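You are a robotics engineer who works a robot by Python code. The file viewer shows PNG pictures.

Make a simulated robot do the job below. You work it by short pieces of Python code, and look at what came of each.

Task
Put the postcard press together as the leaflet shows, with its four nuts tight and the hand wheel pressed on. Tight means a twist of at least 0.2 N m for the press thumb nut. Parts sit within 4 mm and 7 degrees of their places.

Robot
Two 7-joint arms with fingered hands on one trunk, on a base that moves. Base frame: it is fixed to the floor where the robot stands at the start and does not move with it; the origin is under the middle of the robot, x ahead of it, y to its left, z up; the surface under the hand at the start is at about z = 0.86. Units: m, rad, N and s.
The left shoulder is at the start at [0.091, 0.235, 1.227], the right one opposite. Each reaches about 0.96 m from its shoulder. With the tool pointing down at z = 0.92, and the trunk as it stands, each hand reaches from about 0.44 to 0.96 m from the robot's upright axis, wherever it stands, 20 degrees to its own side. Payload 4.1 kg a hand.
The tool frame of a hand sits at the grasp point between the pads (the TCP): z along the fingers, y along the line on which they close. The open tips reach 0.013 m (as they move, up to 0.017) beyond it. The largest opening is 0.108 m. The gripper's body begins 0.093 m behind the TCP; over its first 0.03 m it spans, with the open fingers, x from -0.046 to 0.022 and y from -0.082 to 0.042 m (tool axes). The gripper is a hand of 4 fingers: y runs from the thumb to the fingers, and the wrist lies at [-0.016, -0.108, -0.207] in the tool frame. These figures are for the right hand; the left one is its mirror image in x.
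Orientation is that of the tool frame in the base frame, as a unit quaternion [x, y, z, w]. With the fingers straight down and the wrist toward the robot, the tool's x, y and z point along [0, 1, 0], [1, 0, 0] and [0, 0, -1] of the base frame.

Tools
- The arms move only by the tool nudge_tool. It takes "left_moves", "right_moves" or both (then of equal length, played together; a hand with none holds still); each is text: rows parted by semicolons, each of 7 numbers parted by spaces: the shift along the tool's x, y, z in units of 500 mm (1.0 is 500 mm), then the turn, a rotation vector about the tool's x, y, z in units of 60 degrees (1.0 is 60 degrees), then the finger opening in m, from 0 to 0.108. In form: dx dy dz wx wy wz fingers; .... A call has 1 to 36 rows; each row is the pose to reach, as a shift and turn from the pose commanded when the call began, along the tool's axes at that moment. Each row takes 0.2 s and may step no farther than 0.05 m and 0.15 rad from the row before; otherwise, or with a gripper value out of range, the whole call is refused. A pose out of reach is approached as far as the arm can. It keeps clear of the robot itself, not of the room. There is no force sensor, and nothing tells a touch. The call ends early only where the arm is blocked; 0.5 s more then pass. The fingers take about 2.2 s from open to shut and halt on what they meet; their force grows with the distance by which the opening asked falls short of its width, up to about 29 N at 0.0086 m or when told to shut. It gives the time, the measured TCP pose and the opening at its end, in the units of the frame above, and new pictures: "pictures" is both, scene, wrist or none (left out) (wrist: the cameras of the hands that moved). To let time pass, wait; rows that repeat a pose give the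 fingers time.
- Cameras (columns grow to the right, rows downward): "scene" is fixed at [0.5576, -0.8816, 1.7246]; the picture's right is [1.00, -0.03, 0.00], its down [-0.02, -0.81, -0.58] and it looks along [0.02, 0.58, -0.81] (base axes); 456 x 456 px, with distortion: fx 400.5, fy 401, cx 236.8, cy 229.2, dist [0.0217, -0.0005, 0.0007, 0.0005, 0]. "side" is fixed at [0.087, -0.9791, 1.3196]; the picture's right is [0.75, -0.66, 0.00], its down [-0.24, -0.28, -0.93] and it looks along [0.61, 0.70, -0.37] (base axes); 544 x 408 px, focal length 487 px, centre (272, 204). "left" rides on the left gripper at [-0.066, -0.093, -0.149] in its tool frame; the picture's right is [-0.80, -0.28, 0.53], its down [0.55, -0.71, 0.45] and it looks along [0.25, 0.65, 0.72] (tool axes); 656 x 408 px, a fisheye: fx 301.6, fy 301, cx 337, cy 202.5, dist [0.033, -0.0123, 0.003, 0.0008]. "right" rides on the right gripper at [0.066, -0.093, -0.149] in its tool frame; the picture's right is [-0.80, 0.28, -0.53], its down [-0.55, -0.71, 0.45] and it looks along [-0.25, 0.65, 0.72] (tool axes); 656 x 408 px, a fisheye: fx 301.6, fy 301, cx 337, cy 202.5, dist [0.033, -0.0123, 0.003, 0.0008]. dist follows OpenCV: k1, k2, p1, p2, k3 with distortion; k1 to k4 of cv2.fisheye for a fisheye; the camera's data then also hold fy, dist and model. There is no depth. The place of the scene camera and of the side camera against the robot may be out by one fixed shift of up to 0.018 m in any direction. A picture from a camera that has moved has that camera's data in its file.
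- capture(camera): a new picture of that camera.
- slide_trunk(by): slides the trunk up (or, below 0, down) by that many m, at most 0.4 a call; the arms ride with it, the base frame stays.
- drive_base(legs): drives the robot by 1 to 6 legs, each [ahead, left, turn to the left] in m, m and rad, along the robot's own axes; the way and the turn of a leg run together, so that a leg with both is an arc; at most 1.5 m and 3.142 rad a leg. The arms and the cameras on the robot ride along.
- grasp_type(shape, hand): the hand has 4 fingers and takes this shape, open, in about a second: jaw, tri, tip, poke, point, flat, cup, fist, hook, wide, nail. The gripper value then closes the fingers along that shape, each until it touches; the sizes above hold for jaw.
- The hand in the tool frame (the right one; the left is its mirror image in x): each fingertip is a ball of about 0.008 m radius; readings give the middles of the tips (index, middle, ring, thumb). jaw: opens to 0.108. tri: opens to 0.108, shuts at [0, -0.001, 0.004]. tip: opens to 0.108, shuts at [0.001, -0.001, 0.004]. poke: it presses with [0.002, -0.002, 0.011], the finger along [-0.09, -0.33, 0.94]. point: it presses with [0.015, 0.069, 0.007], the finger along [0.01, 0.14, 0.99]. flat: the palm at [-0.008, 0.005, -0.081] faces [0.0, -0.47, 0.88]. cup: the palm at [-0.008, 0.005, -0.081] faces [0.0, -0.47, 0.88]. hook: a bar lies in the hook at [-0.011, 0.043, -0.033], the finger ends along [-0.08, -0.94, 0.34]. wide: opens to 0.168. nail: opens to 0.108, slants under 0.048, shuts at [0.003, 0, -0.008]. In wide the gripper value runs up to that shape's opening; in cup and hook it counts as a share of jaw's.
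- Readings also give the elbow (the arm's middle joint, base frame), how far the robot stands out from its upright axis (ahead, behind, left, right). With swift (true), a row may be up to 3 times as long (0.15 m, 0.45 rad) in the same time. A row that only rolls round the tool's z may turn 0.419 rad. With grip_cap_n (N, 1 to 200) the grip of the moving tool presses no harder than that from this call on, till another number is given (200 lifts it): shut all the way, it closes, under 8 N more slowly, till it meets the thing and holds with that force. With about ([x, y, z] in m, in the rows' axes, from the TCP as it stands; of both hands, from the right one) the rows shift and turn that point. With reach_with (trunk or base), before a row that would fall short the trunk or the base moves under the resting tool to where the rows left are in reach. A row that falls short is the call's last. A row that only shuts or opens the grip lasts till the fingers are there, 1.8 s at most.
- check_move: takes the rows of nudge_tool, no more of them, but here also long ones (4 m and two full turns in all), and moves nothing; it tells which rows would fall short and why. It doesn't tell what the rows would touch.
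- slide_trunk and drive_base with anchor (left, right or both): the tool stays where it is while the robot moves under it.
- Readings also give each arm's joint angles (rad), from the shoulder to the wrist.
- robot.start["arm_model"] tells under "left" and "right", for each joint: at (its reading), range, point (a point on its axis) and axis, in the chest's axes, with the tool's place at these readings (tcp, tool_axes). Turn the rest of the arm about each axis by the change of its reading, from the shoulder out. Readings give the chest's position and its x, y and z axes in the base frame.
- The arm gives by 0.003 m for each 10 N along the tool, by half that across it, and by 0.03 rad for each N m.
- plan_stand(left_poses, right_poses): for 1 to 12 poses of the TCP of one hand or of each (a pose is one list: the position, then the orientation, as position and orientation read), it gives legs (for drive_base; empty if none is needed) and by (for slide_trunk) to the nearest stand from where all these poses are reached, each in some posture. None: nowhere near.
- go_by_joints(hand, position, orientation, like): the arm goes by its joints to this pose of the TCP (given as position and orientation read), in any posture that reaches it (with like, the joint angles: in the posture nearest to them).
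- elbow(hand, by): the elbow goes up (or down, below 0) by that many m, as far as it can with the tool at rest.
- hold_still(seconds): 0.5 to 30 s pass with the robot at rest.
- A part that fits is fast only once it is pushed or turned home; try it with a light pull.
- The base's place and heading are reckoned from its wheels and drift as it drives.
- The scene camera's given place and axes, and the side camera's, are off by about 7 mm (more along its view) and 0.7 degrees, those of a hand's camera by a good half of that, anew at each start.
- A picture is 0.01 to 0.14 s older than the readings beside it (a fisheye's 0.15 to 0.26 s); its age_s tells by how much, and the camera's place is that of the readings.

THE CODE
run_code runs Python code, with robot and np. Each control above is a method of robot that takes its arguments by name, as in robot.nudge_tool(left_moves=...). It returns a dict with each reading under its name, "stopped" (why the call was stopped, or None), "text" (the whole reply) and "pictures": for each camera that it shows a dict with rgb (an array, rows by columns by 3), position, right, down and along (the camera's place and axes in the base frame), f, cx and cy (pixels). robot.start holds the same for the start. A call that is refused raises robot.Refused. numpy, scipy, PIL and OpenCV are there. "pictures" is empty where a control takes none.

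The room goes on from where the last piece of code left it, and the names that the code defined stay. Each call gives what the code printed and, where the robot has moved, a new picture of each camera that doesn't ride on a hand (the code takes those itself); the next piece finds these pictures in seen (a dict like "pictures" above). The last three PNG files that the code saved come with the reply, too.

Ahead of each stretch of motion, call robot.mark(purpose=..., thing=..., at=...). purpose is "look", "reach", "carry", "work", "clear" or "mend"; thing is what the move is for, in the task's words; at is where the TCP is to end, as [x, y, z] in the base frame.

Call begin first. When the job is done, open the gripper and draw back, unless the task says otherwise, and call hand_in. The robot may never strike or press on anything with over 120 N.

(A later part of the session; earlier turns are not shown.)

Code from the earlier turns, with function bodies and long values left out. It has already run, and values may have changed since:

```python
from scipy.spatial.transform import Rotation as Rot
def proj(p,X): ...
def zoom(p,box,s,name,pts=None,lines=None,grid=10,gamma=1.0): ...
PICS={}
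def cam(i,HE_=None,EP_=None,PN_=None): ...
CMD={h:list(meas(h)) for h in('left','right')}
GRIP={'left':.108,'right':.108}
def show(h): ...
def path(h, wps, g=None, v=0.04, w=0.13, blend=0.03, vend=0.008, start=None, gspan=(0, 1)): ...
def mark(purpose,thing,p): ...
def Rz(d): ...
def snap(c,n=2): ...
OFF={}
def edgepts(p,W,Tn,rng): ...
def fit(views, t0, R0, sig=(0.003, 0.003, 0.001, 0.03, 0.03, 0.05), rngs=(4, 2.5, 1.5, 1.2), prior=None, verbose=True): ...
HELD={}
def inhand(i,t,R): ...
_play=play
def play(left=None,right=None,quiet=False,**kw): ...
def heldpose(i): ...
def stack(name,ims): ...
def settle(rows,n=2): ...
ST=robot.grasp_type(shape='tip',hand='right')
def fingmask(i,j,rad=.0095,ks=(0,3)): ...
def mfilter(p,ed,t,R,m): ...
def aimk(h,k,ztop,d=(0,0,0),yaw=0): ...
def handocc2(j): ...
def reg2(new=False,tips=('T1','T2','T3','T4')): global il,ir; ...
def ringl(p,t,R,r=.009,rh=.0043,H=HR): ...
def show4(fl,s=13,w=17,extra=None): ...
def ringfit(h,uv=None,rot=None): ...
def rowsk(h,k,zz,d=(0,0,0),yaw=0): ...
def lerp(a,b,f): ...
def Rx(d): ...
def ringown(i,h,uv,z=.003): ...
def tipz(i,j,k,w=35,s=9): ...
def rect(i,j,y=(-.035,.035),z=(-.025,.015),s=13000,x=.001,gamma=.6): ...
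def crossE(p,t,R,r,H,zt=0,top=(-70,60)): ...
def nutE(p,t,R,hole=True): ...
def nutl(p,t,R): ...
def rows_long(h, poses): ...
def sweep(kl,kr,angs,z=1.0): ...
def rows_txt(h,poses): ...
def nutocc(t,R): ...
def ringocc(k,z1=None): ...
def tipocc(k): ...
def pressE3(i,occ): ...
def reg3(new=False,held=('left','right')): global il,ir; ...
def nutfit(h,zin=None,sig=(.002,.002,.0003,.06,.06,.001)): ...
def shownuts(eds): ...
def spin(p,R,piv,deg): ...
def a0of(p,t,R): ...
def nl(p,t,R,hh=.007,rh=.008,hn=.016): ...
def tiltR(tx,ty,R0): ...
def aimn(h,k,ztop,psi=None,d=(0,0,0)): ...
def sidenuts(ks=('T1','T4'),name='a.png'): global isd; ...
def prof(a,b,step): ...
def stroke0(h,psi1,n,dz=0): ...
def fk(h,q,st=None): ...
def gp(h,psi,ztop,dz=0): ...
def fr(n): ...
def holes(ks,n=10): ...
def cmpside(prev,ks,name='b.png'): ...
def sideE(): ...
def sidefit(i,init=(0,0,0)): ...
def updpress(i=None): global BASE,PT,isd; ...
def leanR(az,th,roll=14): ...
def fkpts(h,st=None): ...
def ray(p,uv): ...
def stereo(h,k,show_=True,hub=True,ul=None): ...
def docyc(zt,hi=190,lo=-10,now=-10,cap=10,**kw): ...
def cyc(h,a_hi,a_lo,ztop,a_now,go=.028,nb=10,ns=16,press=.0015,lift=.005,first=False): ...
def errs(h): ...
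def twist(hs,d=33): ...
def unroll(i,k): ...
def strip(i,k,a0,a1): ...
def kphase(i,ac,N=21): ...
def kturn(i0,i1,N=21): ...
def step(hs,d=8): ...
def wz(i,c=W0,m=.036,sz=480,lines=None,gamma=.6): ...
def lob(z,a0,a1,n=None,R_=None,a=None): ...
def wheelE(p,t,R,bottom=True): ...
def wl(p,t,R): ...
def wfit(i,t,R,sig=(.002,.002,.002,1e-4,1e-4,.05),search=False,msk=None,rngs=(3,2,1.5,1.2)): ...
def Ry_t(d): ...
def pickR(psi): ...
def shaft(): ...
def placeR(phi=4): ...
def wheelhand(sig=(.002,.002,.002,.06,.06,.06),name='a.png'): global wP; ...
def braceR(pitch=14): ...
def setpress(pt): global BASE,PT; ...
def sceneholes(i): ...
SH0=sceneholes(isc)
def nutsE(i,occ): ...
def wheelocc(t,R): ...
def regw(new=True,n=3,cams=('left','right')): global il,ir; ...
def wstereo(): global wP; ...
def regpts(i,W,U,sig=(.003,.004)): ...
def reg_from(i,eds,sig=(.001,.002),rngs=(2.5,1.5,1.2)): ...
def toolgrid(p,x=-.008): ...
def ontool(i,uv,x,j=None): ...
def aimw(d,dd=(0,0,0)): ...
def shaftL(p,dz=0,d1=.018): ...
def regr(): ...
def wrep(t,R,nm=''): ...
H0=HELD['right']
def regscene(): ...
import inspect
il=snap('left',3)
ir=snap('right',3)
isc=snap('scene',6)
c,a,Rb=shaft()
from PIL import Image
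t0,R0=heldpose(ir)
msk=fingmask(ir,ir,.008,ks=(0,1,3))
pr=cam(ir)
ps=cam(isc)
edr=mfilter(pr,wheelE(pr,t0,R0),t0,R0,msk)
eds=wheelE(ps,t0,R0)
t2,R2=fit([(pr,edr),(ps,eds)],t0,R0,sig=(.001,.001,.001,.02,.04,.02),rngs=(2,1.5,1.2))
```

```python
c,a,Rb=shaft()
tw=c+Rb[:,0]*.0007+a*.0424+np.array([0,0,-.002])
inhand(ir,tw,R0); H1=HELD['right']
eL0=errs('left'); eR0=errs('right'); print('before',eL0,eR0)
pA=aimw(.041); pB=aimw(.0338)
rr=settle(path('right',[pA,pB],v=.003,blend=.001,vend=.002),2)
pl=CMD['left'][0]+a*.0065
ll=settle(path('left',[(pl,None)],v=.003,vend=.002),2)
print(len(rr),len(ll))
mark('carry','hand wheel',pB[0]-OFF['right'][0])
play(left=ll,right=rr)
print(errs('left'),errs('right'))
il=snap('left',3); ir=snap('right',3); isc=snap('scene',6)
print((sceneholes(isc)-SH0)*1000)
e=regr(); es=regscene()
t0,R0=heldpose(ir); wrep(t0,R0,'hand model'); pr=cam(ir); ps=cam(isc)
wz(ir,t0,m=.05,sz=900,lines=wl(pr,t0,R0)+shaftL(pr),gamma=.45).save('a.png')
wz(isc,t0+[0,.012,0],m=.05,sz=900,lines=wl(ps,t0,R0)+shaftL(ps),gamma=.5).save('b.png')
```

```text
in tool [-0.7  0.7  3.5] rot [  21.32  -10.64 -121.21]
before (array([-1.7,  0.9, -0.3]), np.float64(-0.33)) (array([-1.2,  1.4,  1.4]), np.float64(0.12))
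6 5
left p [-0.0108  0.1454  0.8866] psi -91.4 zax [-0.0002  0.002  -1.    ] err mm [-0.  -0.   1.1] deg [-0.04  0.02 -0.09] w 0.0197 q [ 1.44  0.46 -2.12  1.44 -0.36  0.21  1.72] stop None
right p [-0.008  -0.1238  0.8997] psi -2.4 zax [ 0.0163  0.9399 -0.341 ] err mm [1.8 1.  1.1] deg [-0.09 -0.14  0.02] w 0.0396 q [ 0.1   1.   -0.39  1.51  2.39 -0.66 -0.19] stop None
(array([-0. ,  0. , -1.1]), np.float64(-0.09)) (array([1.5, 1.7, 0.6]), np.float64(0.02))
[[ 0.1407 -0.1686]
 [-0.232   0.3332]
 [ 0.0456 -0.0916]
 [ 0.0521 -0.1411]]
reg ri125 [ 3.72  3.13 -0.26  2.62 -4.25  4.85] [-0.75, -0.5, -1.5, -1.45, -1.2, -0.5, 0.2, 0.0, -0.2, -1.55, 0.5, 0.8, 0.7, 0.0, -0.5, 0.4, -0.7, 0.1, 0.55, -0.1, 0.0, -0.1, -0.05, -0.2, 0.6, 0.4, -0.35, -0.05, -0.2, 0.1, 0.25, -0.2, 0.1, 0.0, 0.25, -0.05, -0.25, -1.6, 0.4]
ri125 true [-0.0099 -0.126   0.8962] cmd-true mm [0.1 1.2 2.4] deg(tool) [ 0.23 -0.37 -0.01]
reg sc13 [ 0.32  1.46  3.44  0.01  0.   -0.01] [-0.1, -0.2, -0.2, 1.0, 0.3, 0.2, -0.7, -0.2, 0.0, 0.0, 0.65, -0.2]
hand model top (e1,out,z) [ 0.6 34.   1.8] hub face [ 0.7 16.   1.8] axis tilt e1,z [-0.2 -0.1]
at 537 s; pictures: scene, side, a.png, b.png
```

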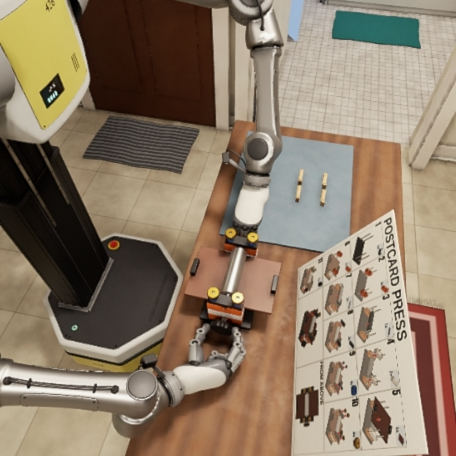

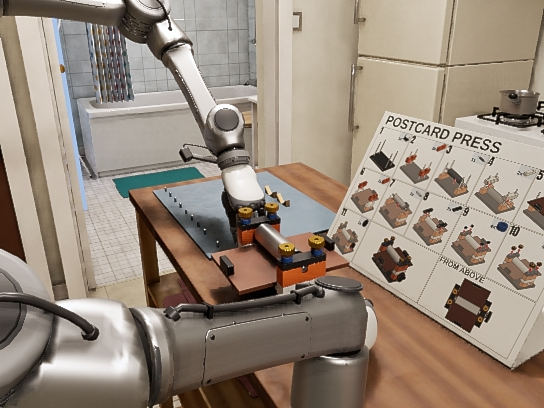

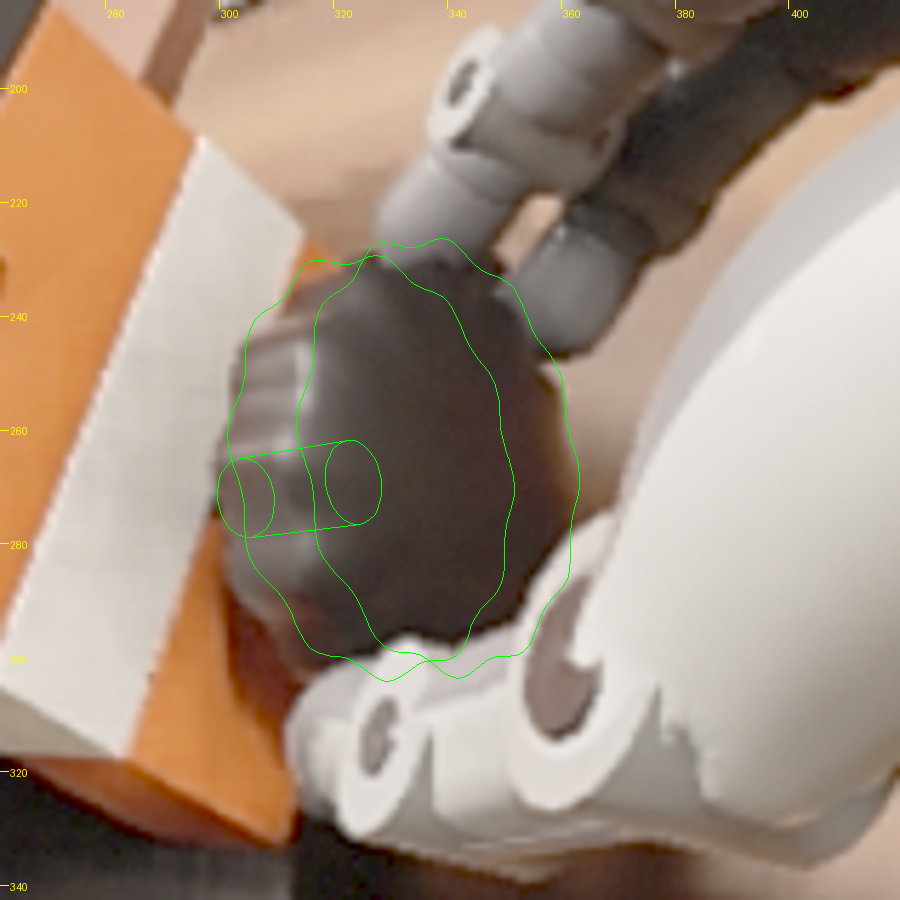

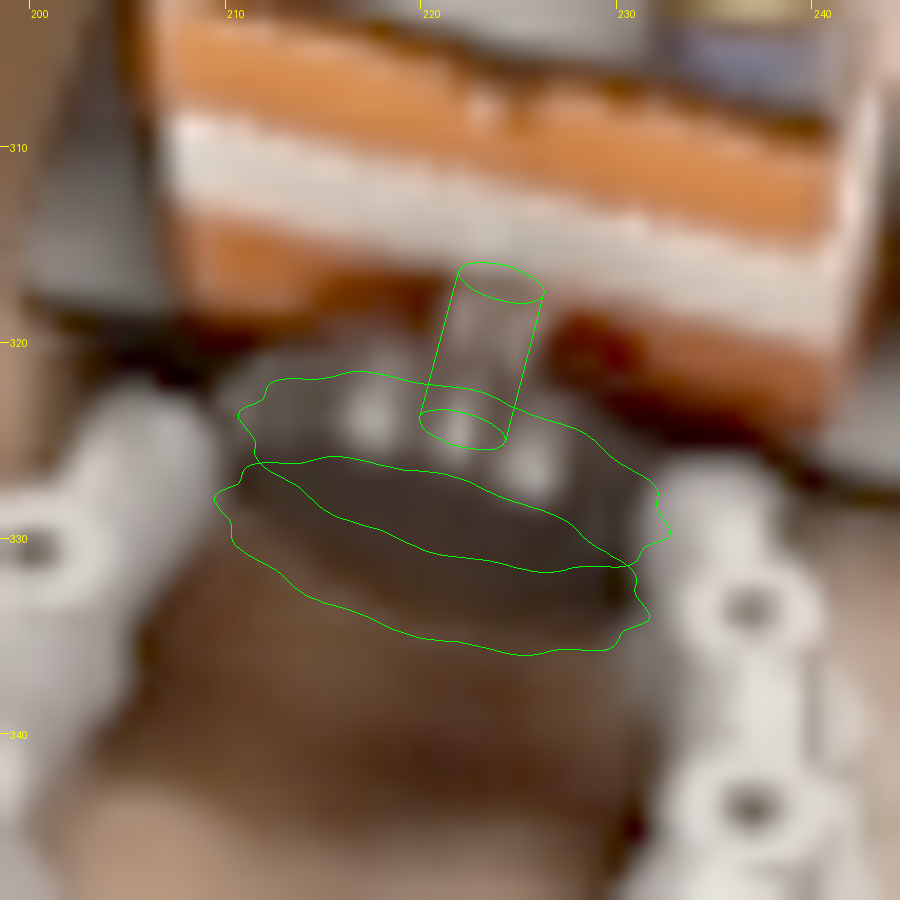

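```python
print(ST['text'][:1500])
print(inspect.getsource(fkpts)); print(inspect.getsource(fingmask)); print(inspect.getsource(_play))
msk=fingmask(ir,ir,.008,ks=(0,1,3))
edr=mfilter(pr,wheelE(pr,t0,R0),t0,R0,msk)
eds=wheelE(ps,t0,R0)
t2,R2=fit([(pr,edr),(ps,eds)],t0,R0,sig=(.002,.002,.002,.06,.1,.06),rngs=(5,4,3,2,1.5,1.2)); wrep(t2,R2,'stereo')
wz(ir,t0,m=.05,sz=900,lines=wl(pr,t2,R2)+shaftL(pr),gamma=.45).save('a.png')
wz(isc,t0+[0,.012,0],m=.05,sz=900,lines=wl(ps,t2,R2)+shaftL(ps),gamma=.5).save('b.png')
stack([wz('ri124',t0,m=.055,sz=900,gamma=.45),wz(ir,t0,m=.055,sz=900,gamma=.45)]).save('c.png')
```

```text
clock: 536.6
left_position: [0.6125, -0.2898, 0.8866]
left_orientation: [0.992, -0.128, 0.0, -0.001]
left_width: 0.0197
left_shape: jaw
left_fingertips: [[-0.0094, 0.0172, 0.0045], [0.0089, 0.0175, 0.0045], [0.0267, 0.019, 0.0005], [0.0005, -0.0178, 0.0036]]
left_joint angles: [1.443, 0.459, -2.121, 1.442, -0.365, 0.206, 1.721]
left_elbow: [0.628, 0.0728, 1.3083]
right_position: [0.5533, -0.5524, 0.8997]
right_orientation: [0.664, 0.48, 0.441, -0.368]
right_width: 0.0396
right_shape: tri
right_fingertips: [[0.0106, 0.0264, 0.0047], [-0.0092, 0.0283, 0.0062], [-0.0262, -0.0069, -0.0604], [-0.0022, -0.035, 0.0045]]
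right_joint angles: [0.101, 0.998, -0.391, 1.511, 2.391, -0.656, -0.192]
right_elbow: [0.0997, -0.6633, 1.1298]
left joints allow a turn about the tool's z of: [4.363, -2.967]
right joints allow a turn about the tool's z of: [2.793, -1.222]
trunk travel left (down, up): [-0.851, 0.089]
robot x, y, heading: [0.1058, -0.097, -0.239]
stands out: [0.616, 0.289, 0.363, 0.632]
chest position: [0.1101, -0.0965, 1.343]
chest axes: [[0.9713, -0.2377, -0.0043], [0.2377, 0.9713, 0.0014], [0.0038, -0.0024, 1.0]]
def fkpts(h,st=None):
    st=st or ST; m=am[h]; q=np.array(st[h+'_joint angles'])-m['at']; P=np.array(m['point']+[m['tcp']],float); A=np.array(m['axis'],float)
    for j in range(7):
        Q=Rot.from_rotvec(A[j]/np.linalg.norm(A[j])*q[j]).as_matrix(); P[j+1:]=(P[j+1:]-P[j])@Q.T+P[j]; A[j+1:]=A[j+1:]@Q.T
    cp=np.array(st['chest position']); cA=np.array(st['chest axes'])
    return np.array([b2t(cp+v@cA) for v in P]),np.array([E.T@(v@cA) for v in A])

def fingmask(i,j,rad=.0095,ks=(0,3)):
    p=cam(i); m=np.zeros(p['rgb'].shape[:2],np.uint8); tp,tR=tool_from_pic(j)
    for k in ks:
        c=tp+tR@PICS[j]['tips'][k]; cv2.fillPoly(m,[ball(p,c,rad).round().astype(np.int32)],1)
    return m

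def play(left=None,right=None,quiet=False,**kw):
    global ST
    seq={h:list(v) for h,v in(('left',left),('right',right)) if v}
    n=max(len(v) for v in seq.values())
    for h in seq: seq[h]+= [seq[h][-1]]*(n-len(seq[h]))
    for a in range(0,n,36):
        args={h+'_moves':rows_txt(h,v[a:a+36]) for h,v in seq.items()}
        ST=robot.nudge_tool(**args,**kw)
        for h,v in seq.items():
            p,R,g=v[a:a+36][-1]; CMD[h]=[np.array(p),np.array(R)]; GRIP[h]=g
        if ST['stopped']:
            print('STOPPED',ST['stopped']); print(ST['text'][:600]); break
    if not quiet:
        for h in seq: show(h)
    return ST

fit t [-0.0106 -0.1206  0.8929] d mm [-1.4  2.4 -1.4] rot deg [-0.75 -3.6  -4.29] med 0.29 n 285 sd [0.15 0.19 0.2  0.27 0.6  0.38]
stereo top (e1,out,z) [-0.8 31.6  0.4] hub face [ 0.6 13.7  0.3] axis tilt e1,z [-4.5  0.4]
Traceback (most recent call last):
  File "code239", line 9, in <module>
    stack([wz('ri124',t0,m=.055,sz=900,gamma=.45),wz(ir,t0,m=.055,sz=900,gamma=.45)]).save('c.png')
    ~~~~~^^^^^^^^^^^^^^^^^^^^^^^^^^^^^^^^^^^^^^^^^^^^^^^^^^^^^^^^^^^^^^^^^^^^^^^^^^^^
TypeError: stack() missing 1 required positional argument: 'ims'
at 537 s; pictures: a.png, b.png
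```

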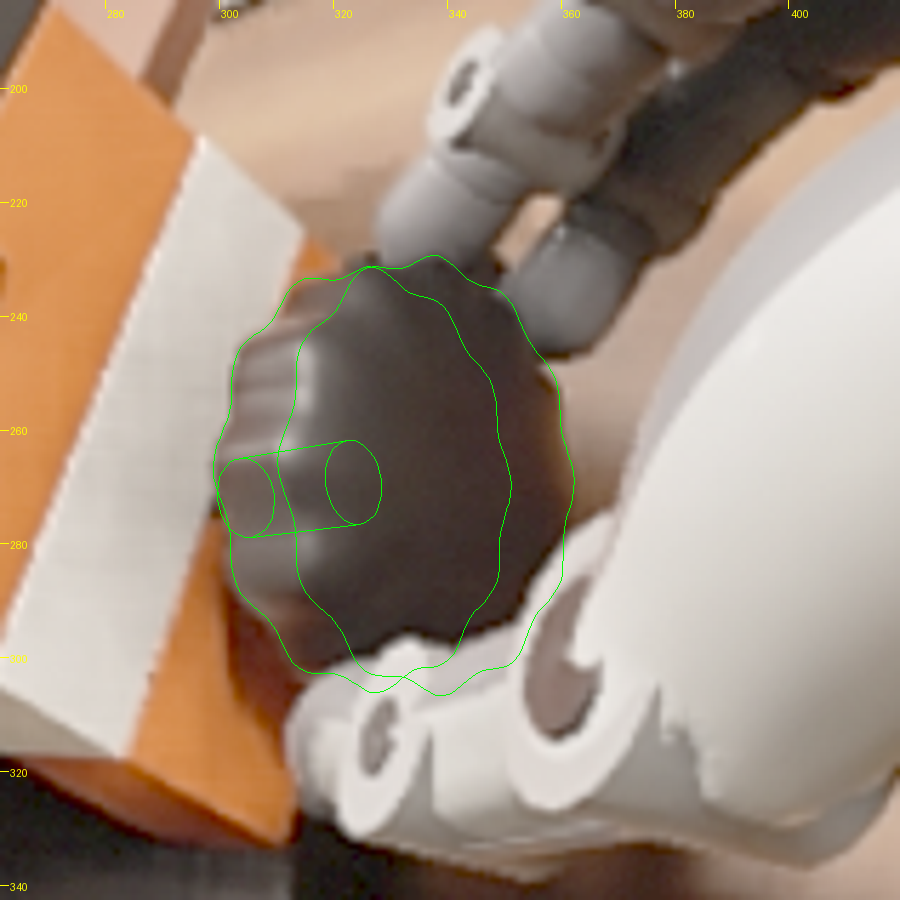

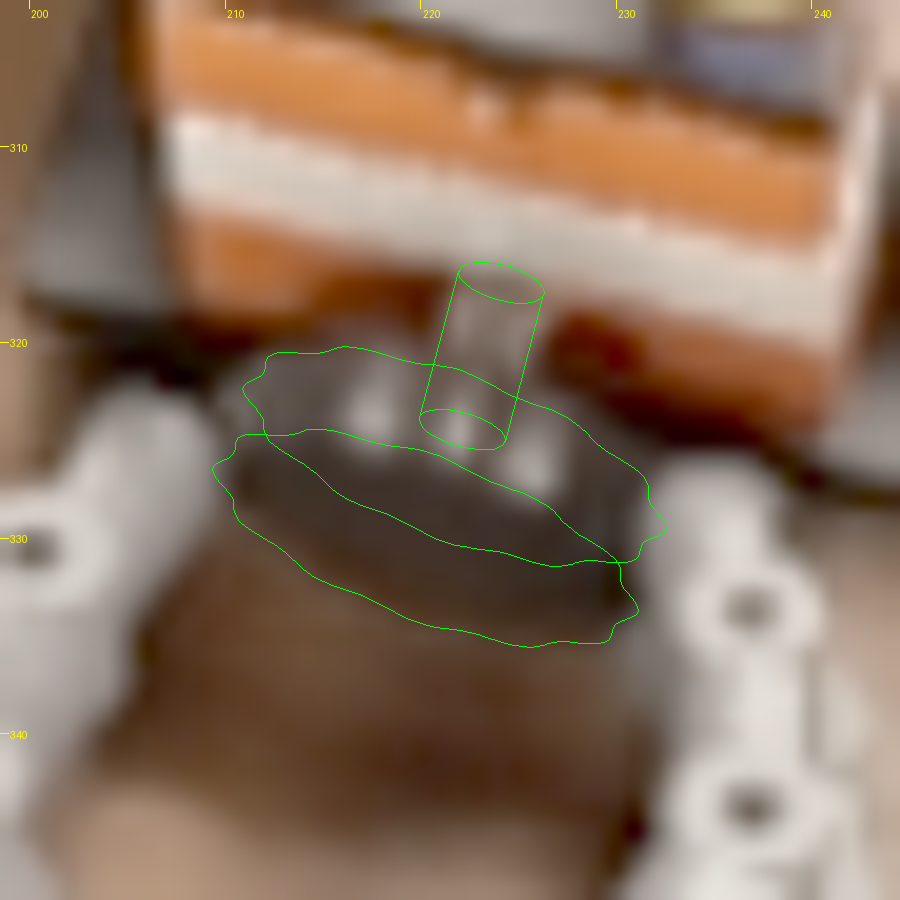

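```python
print(PICS['ri124']['tips'],PICS[ir]['tips'])
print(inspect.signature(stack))
stack('c.png',[wz('ri124',t0,m=.055,sz=900,gamma=.45),wz(ir,t0,m=.055,sz=900,gamma=.45)])
p=cam(ir)
zoom(p,(410,0,520,110),9,None,gamma=.8).save('a.png')
Image.fromarray(cam(il)['rgb'].astype(np.uint8)).resize((1312,816)).save('b.png')
```

```text
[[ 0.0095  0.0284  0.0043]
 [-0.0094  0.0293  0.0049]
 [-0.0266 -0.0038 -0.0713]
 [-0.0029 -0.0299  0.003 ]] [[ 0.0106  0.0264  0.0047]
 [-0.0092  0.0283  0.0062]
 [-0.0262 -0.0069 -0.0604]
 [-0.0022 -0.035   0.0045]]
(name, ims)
at 537 s; pictures: c.png, a.png, b.png
```

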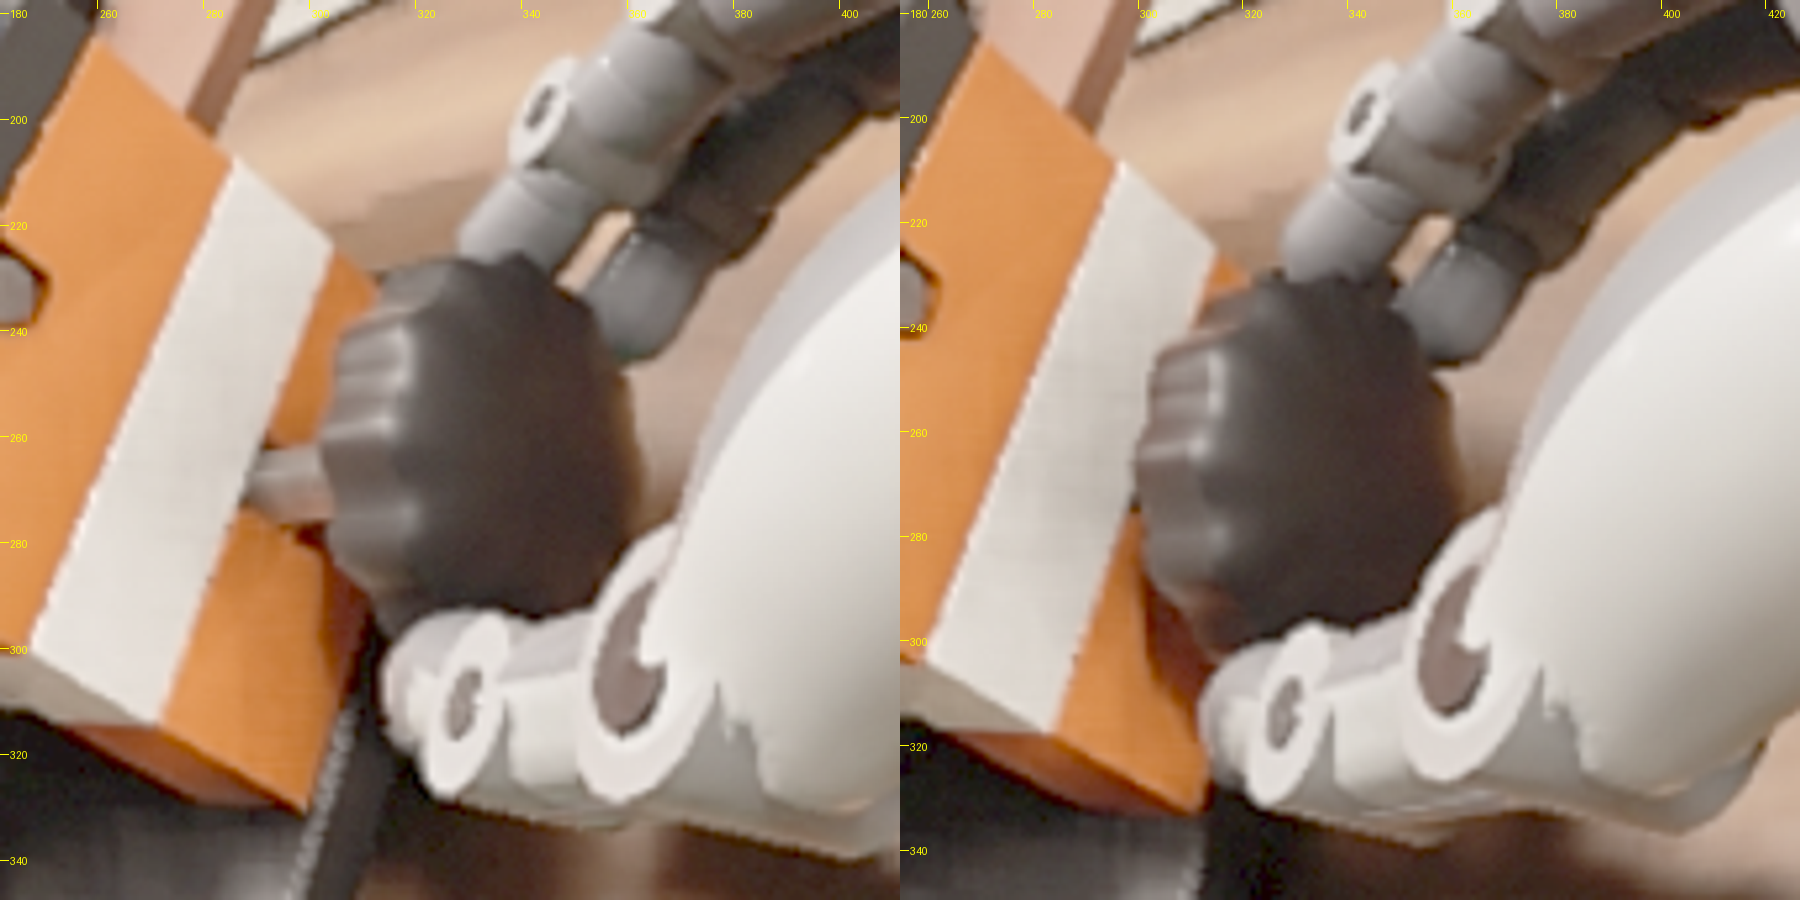

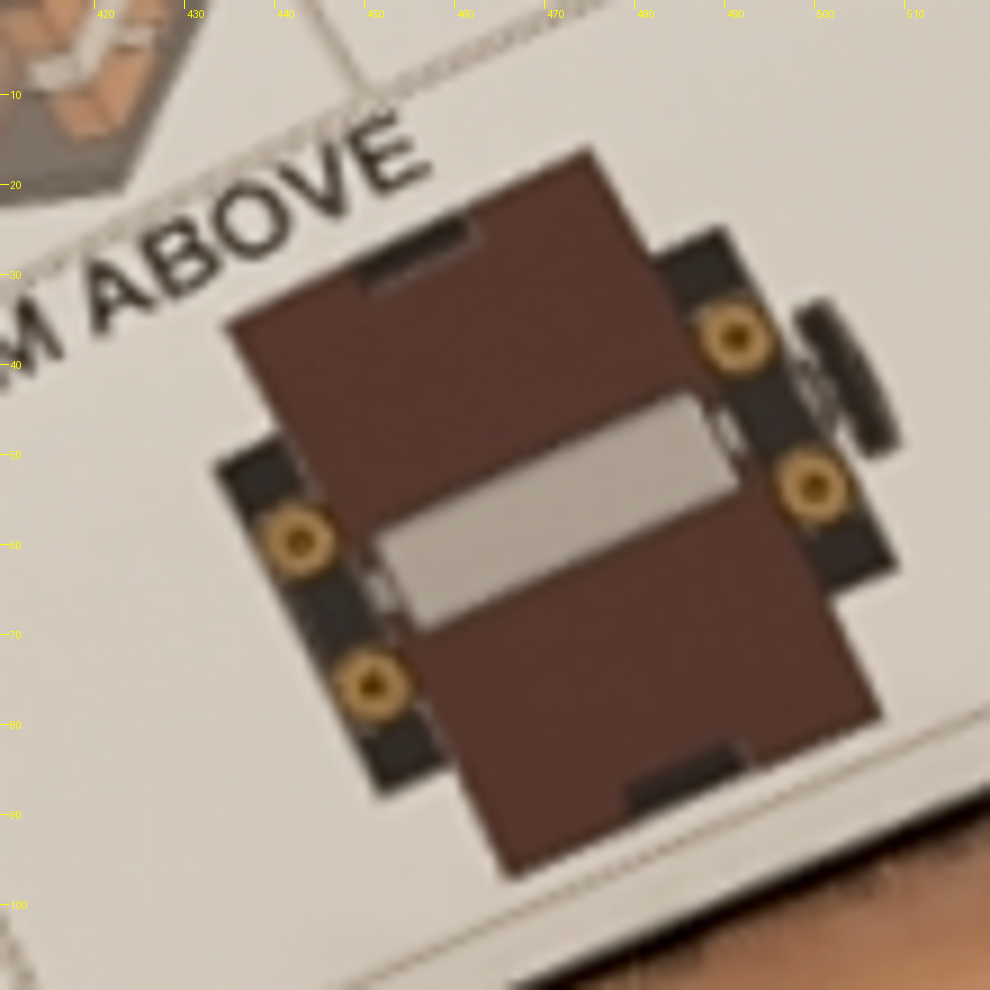

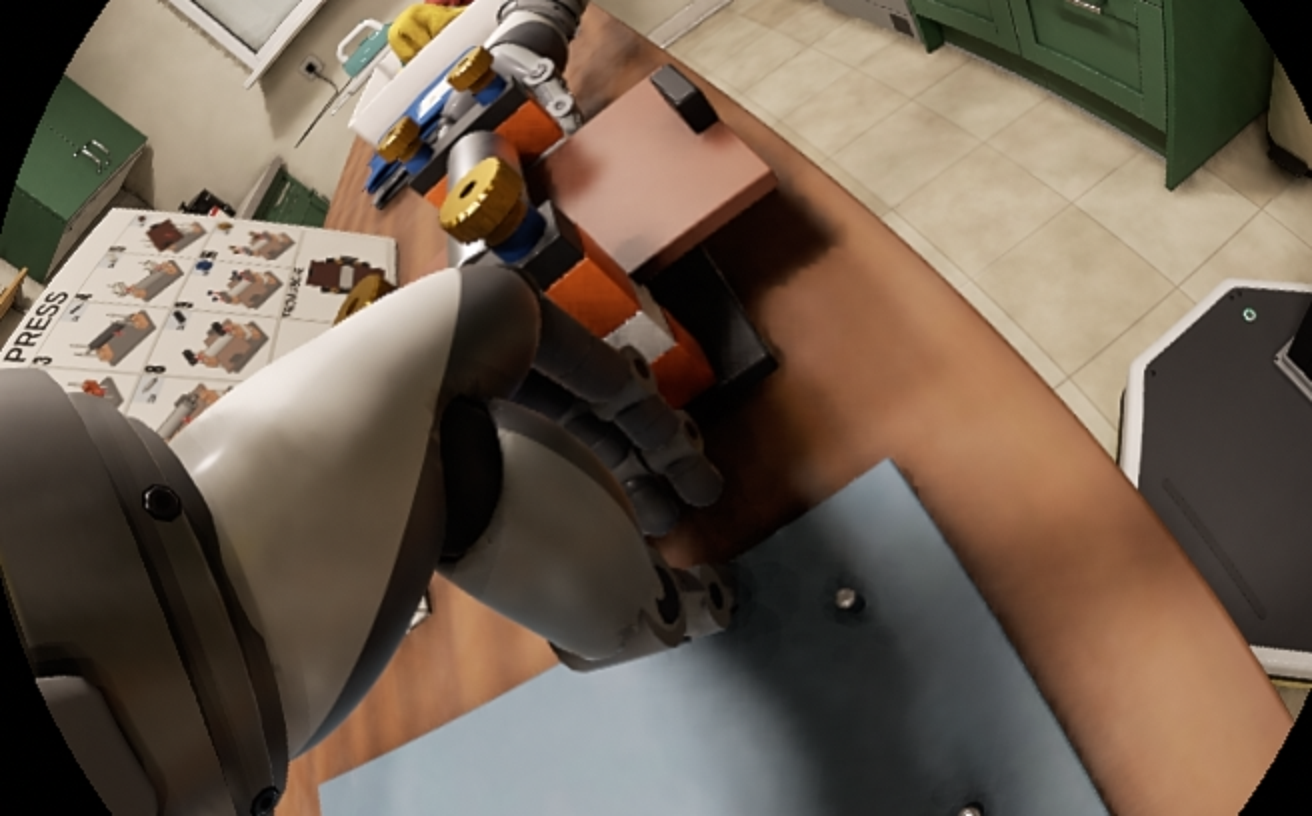

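```python
for sg in (.0005,.001):
    Rs_=Rz(2.5)@R2
    edr=mfilter(pr,wheelE(pr,t2,Rs_),t2,Rs_,msk)
    t1,R1=fit([(pr,edr)],t2+a*.0005,Rs_,sig=(sg,sg,sg,.05,.08,.05),rngs=(3,2,1.5,1.2),verbose=False); wrep(t1,R1,'mono %g'%sg)
wz(ir,t0,m=.04,sz=900,lines=wl(pr,t1,R1),gamma=.45).save('b.png')
# rectify the leaflet's top view by the four nut centres
def und(p,uv):
    d=np.array([ray(p,u) for u in uv]).reshape(len(uv),-1)[:,-3:]; return d
```

```text
mono 0.0005 top (e1,out,z) [-1.5 32.   0.6] hub face [-0.5 14.   0. ] axis tilt e1,z [-3.1  1.8]
mono 0.001 top (e1,out,z) [-2.1 32.6  1.1] hub face [-1.1 14.6  0.7] axis tilt e1,z [-3.   1.4]
at 537 s; pictures: b.png
```

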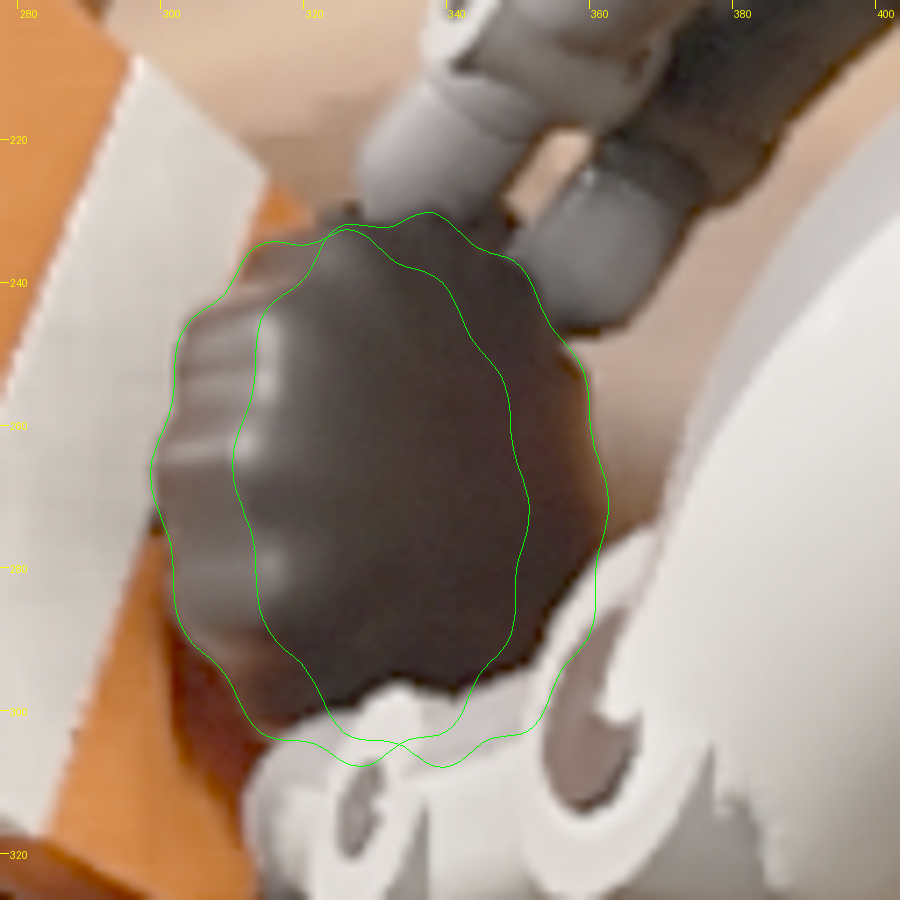

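```python
tw=(t1*.5+t2*.5); Rw=Rot.from_matrix([R1,R2]).mean(weights=[.7,.3]).as_matrix(); wrep(tw,Rw,'take')
inhand(ir,tw,Rw)
pA=aimw(.030); pB=aimw(.0215)
print(pA[0]-CMD['right'][0], np.degrees(Rot.from_matrix(pA[1]@CMD['right'][1].T).as_rotvec()))
rr=settle(path('right',[pA,pB],v=.003,w=.03,blend=.001,vend=.002),2); print(len(rr))
mark('work','hand wheel',pB[0]-OFF['right'][0])
play(right=rr); show('left')
print(errs('left'),errs('right'),ST['right_fingertips'],ST['left_fingertips'])
def wcheck(guess=None,names=('a.png','b.png')):
    global il,ir,isc,t2,R2,t1,R1,pr,ps
    il=snap('left',2); ir=snap('right',3); isc=snap('scene',6)
    print('press',((sceneholes(isc)-SH0)*1000).round(1).tolist())
    regr(); regscene()
    t0,R0=heldpose(ir); wrep(t0,R0,'hand model'); pr=cam(ir); ps=cam(isc)
    if guess is not None: t0,R0=guess
    msk=fingmask(ir,ir,.008,ks=(0,1,3))
    edr=mfilter(pr,wheelE(pr,t0,R0),t0,R0,msk); eds=wheelE(ps,t0,R0)
    t2,R2=fit([(pr,edr),(ps,eds)],t0,R0,sig=(.002,.003,.002,.05,.1,.05),rngs=(5,4,3,2,1.5,1.2),verbose=False); wrep(t2,R2,'stereo')
    edr=mfilter(pr,wheelE(pr,t2,R2),t2,R2,msk)
    t1,R1=fit([(pr,edr)],t2,R2,sig=(.0005,.0005,.0005,.05,.08,.05),rngs=(3,2,1.5,1.2),verbose=False); wrep(t1,R1,'mono')
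    wz(ir,t0,m=.055,sz=900,lines=wl(pr,t1,R1)+shaftL(pr),gamma=.45).save(names[0])
    wz(isc,t0+[0,.012,0],m=.055,sz=900,lines=wl(ps,t1,R1)+shaftL(ps),gamma=.5).save(names[1])
wcheck()
```

```text
take top (e1,out,z) [-1.5 32.1  0.8] hub face [-0.4 14.1  0.4] axis tilt e1,z [-3.5  1.1]
in tool [-1.2 -1.3  5.6] rot [  17.93  -13.88 -119.33]
[ 0.0018  0.0021 -0.0009] [1.1441 0.0897 3.4705]
8
right p [-0.0007 -0.1175  0.8978] psi 0.5 zax [-0.0294  0.9458 -0.3236] err mm [ 7.  -3.2  0.1] deg [-0.17 -0.22 -0.68] w 0.032 q [ 0.14  0.98 -0.4   1.45  2.41 -0.73 -0.22] stop None
!!! OFF right clock: 538.7
left_position: [0.6117, -0.289, 0.8857]
left_orientation: [0.992, -0.129, -0.001, -0.001]
left_width: 0.0209
left_shape: jaw
left_fingertips: [[-0.0094, 0.0172, 0.0045], [0.0107, 0.0163, 0.0038], [0.0267, 0.019, 0.0005], [0.0005, -0.0178, 0.0036]]
left_joint angles: [1.438, 0.464, -2.11
left p [-0.0117  0.146   0.8857] psi -91.5 zax [-0.0022  0.0018 -1.    ] err mm [-1.   0.6  0.2] deg [-0.05  0.13 -0.2 ] w 0.0209 q [ 1.44  0.46 -2.12  1.44 -0.37  0.2   1.72] stop None
(array([-1. , -0.5, -0.2]), np.float64(-0.2)) (array([-0.6,  7. , -3.3]), np.float64(-0.68)) [[0.0131, 0.0193, 0.009], [-0.0093, 0.0215, 0.0074], [-0.0262, -0.0069, -0.0604], [-0.0043, -0.0419, 0.003]] [[-0.0094, 0.0172, 0.0045], [0.0107, 0.0163, 0.0038], [0.0267, 0.019, 0.0005], [0.0005, -0.0178, 0.0036]]
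press [[0.1, -0.2], [-0.2, 0.3], [0.0, -0.1], [0.0, -0.1]]
reg ri126 [ 3.59  1.66  0.18  3.99 -5.98  3.89] [0.15, -0.7, None, -1.6, -0.2, -0.9, 0.3, -0.05, -0.2, -1.5, 0.1, 0.75, 0.75, 0.1, -0.5, 1.0, -0.5, 0.2, 0.8, 0.0, 0.1, -0.05, -0.05, -0.1, 0.7, -1.15, -1.4, -0.2, 0.5, -0.6, 0.2, 0.2, 1.4, 0.3, -0.3, 0.65, -0.25, 0.1, -0.25, 0.15, 0.55, 0.2]
ri126 true [-0.0026 -0.1214  0.8964] cmd-true mm [-5.2  7.1  1.3] deg(tool) [ 0.87 -0.49 -0.11]
reg sc14 [ 0.43  1.4   2.86  0.    0.01 -0.01] [-0.1, -0.15, -0.2, 0.1, 0.3, 0.15, -0.8, -0.2, 0.0, 0.0, 0.9, -0.95]
hand model top (e1,out,z) [ 5.5 27.3  1.2] hub face [5.7 9.3 1.2] axis tilt e1,z [-0.7 -0.1]
stereo top (e1,out,z) [ 3.5 27.   2.9] hub face [2.9 9.1 1.9] axis tilt e1,z [2.1 3.3]
mono top (e1,out,z) [ 3.6 26.9  3. ] hub face [2.9 9.  1.8] axis tilt e1,z [2.3 3.7]
at 539 s; pictures: scene, side, a.png, b.png
```

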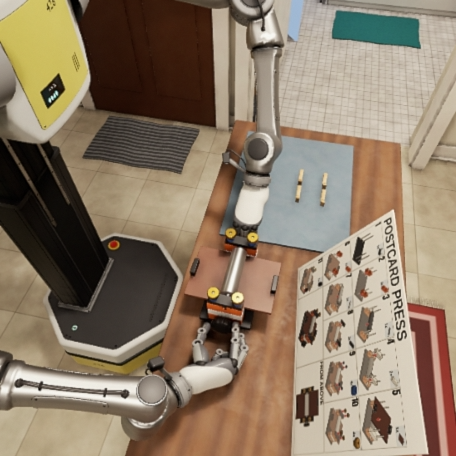

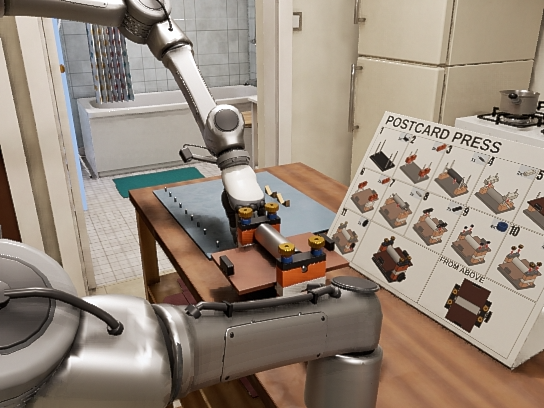

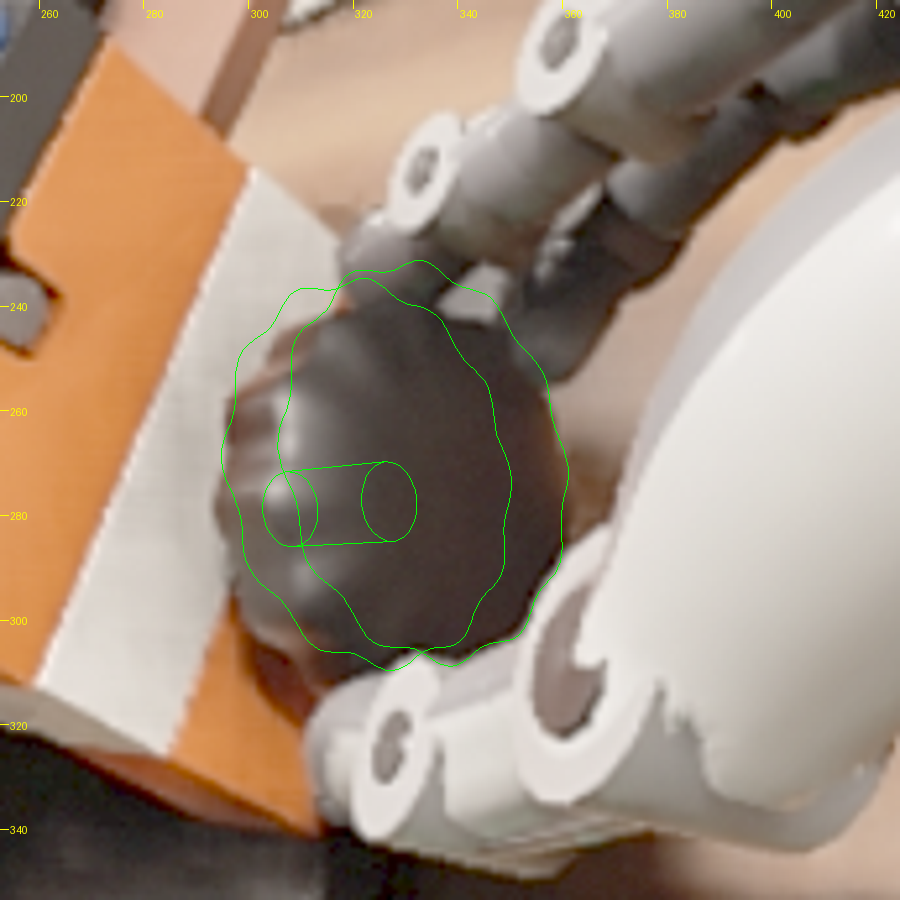

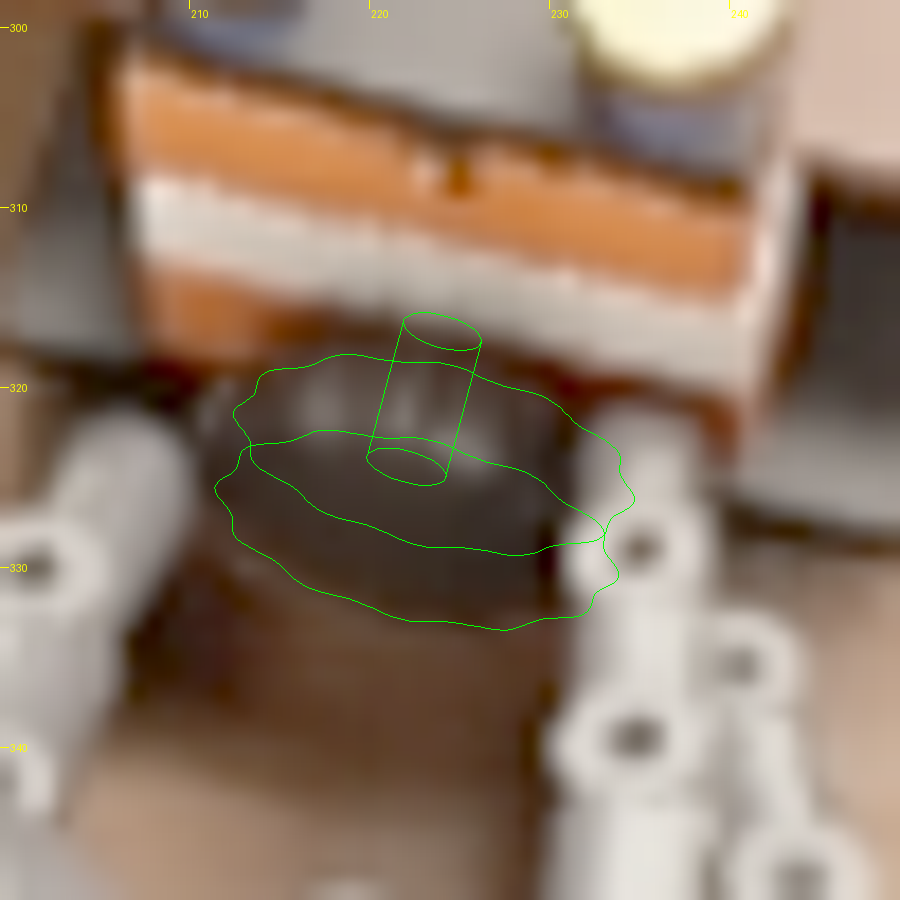

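```python
def onshaft(d,spin=0,Rref=None):
    c,a,Rb=shaft(); Rref=Rw if Rref is None else Rref
    R=Rot.from_rotvec(np.cross(Rref[:,2],a)).as_matrix()@Rref@Rz(spin); return c+a*d,R
def wsearch(ds,ks=(0,1,3),spins=range(-15,15,3)):
    pr=cam(ir); msk=fingmask(ir,ir,.0095,ks=ks); out=[]
    for d in ds:
        for s in spins:
            t,R=onshaft(d,s); ed=mfilter(pr,wheelE(pr,t,R),t,R,msk); P_=t+np.vstack([e[0] for e in ed])@R.T
            m=edgepts(pr,P_,np.vstack([e[1] for e in ed])@R.T,2); r=((proj(pr,P_)-m[0])*m[1]).sum(1)
            out.append((np.where(m[2],np.minimum(np.abs(r),1.5),1.5).mean(),d,s))
    out.sort(); print(np.round(out[:5],4)); _,d,s=out[0]; t,R=onshaft(d,s); ed=mfilter(pr,wheelE(pr,t,R),t,R,msk)
    t,R=fit([(pr,ed)],t,R,sig=(.0003,.002,.0003,.02,.08,.02),rngs=(2,1.5,1.2),verbose=False); wrep(t,R,'on shaft'); return t,R
t1,R1=wsearch(np.arange(.018,.033,.001))
wz(ir,t1,m=.055,sz=900,lines=wl(pr,t1,R1)+shaftL(pr),gamma=.45).save('a.png')
wz(isc,t1+[0,.012,0],m=.055,sz=900,lines=wl(ps,t1,R1)+shaftL(ps),gamma=.5).save('b.png')
Image.fromarray(cam(il)['rgb'].astype(np.uint8)).resize((1312,816)).save('c.png')
print(ST['chest position'],ST['chest axes'],ST['robot x, y, heading'])
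```

```text
[[0.8832 0.024  6.    ]
 [0.9148 0.024  9.    ]
 [0.9315 0.024  3.    ]
 [0.9589 0.023  6.    ]
 [0.9702 0.023  3.    ]]
on shaft top (e1,out,z) [ 0.  24.4  0.2] hub face [ 0.2  6.4 -0.8] axis tilt e1,z [-0.5  3. ]
[0.1108, -0.0981, 1.3441] [[0.9713, -0.2376, -0.006], [0.2377, 0.9713, 0.002], [0.0054, -0.0033, 1.0]] [0.1058, -0.097, -0.237]
at 539 s; pictures: a.png, b.png, c.png
```

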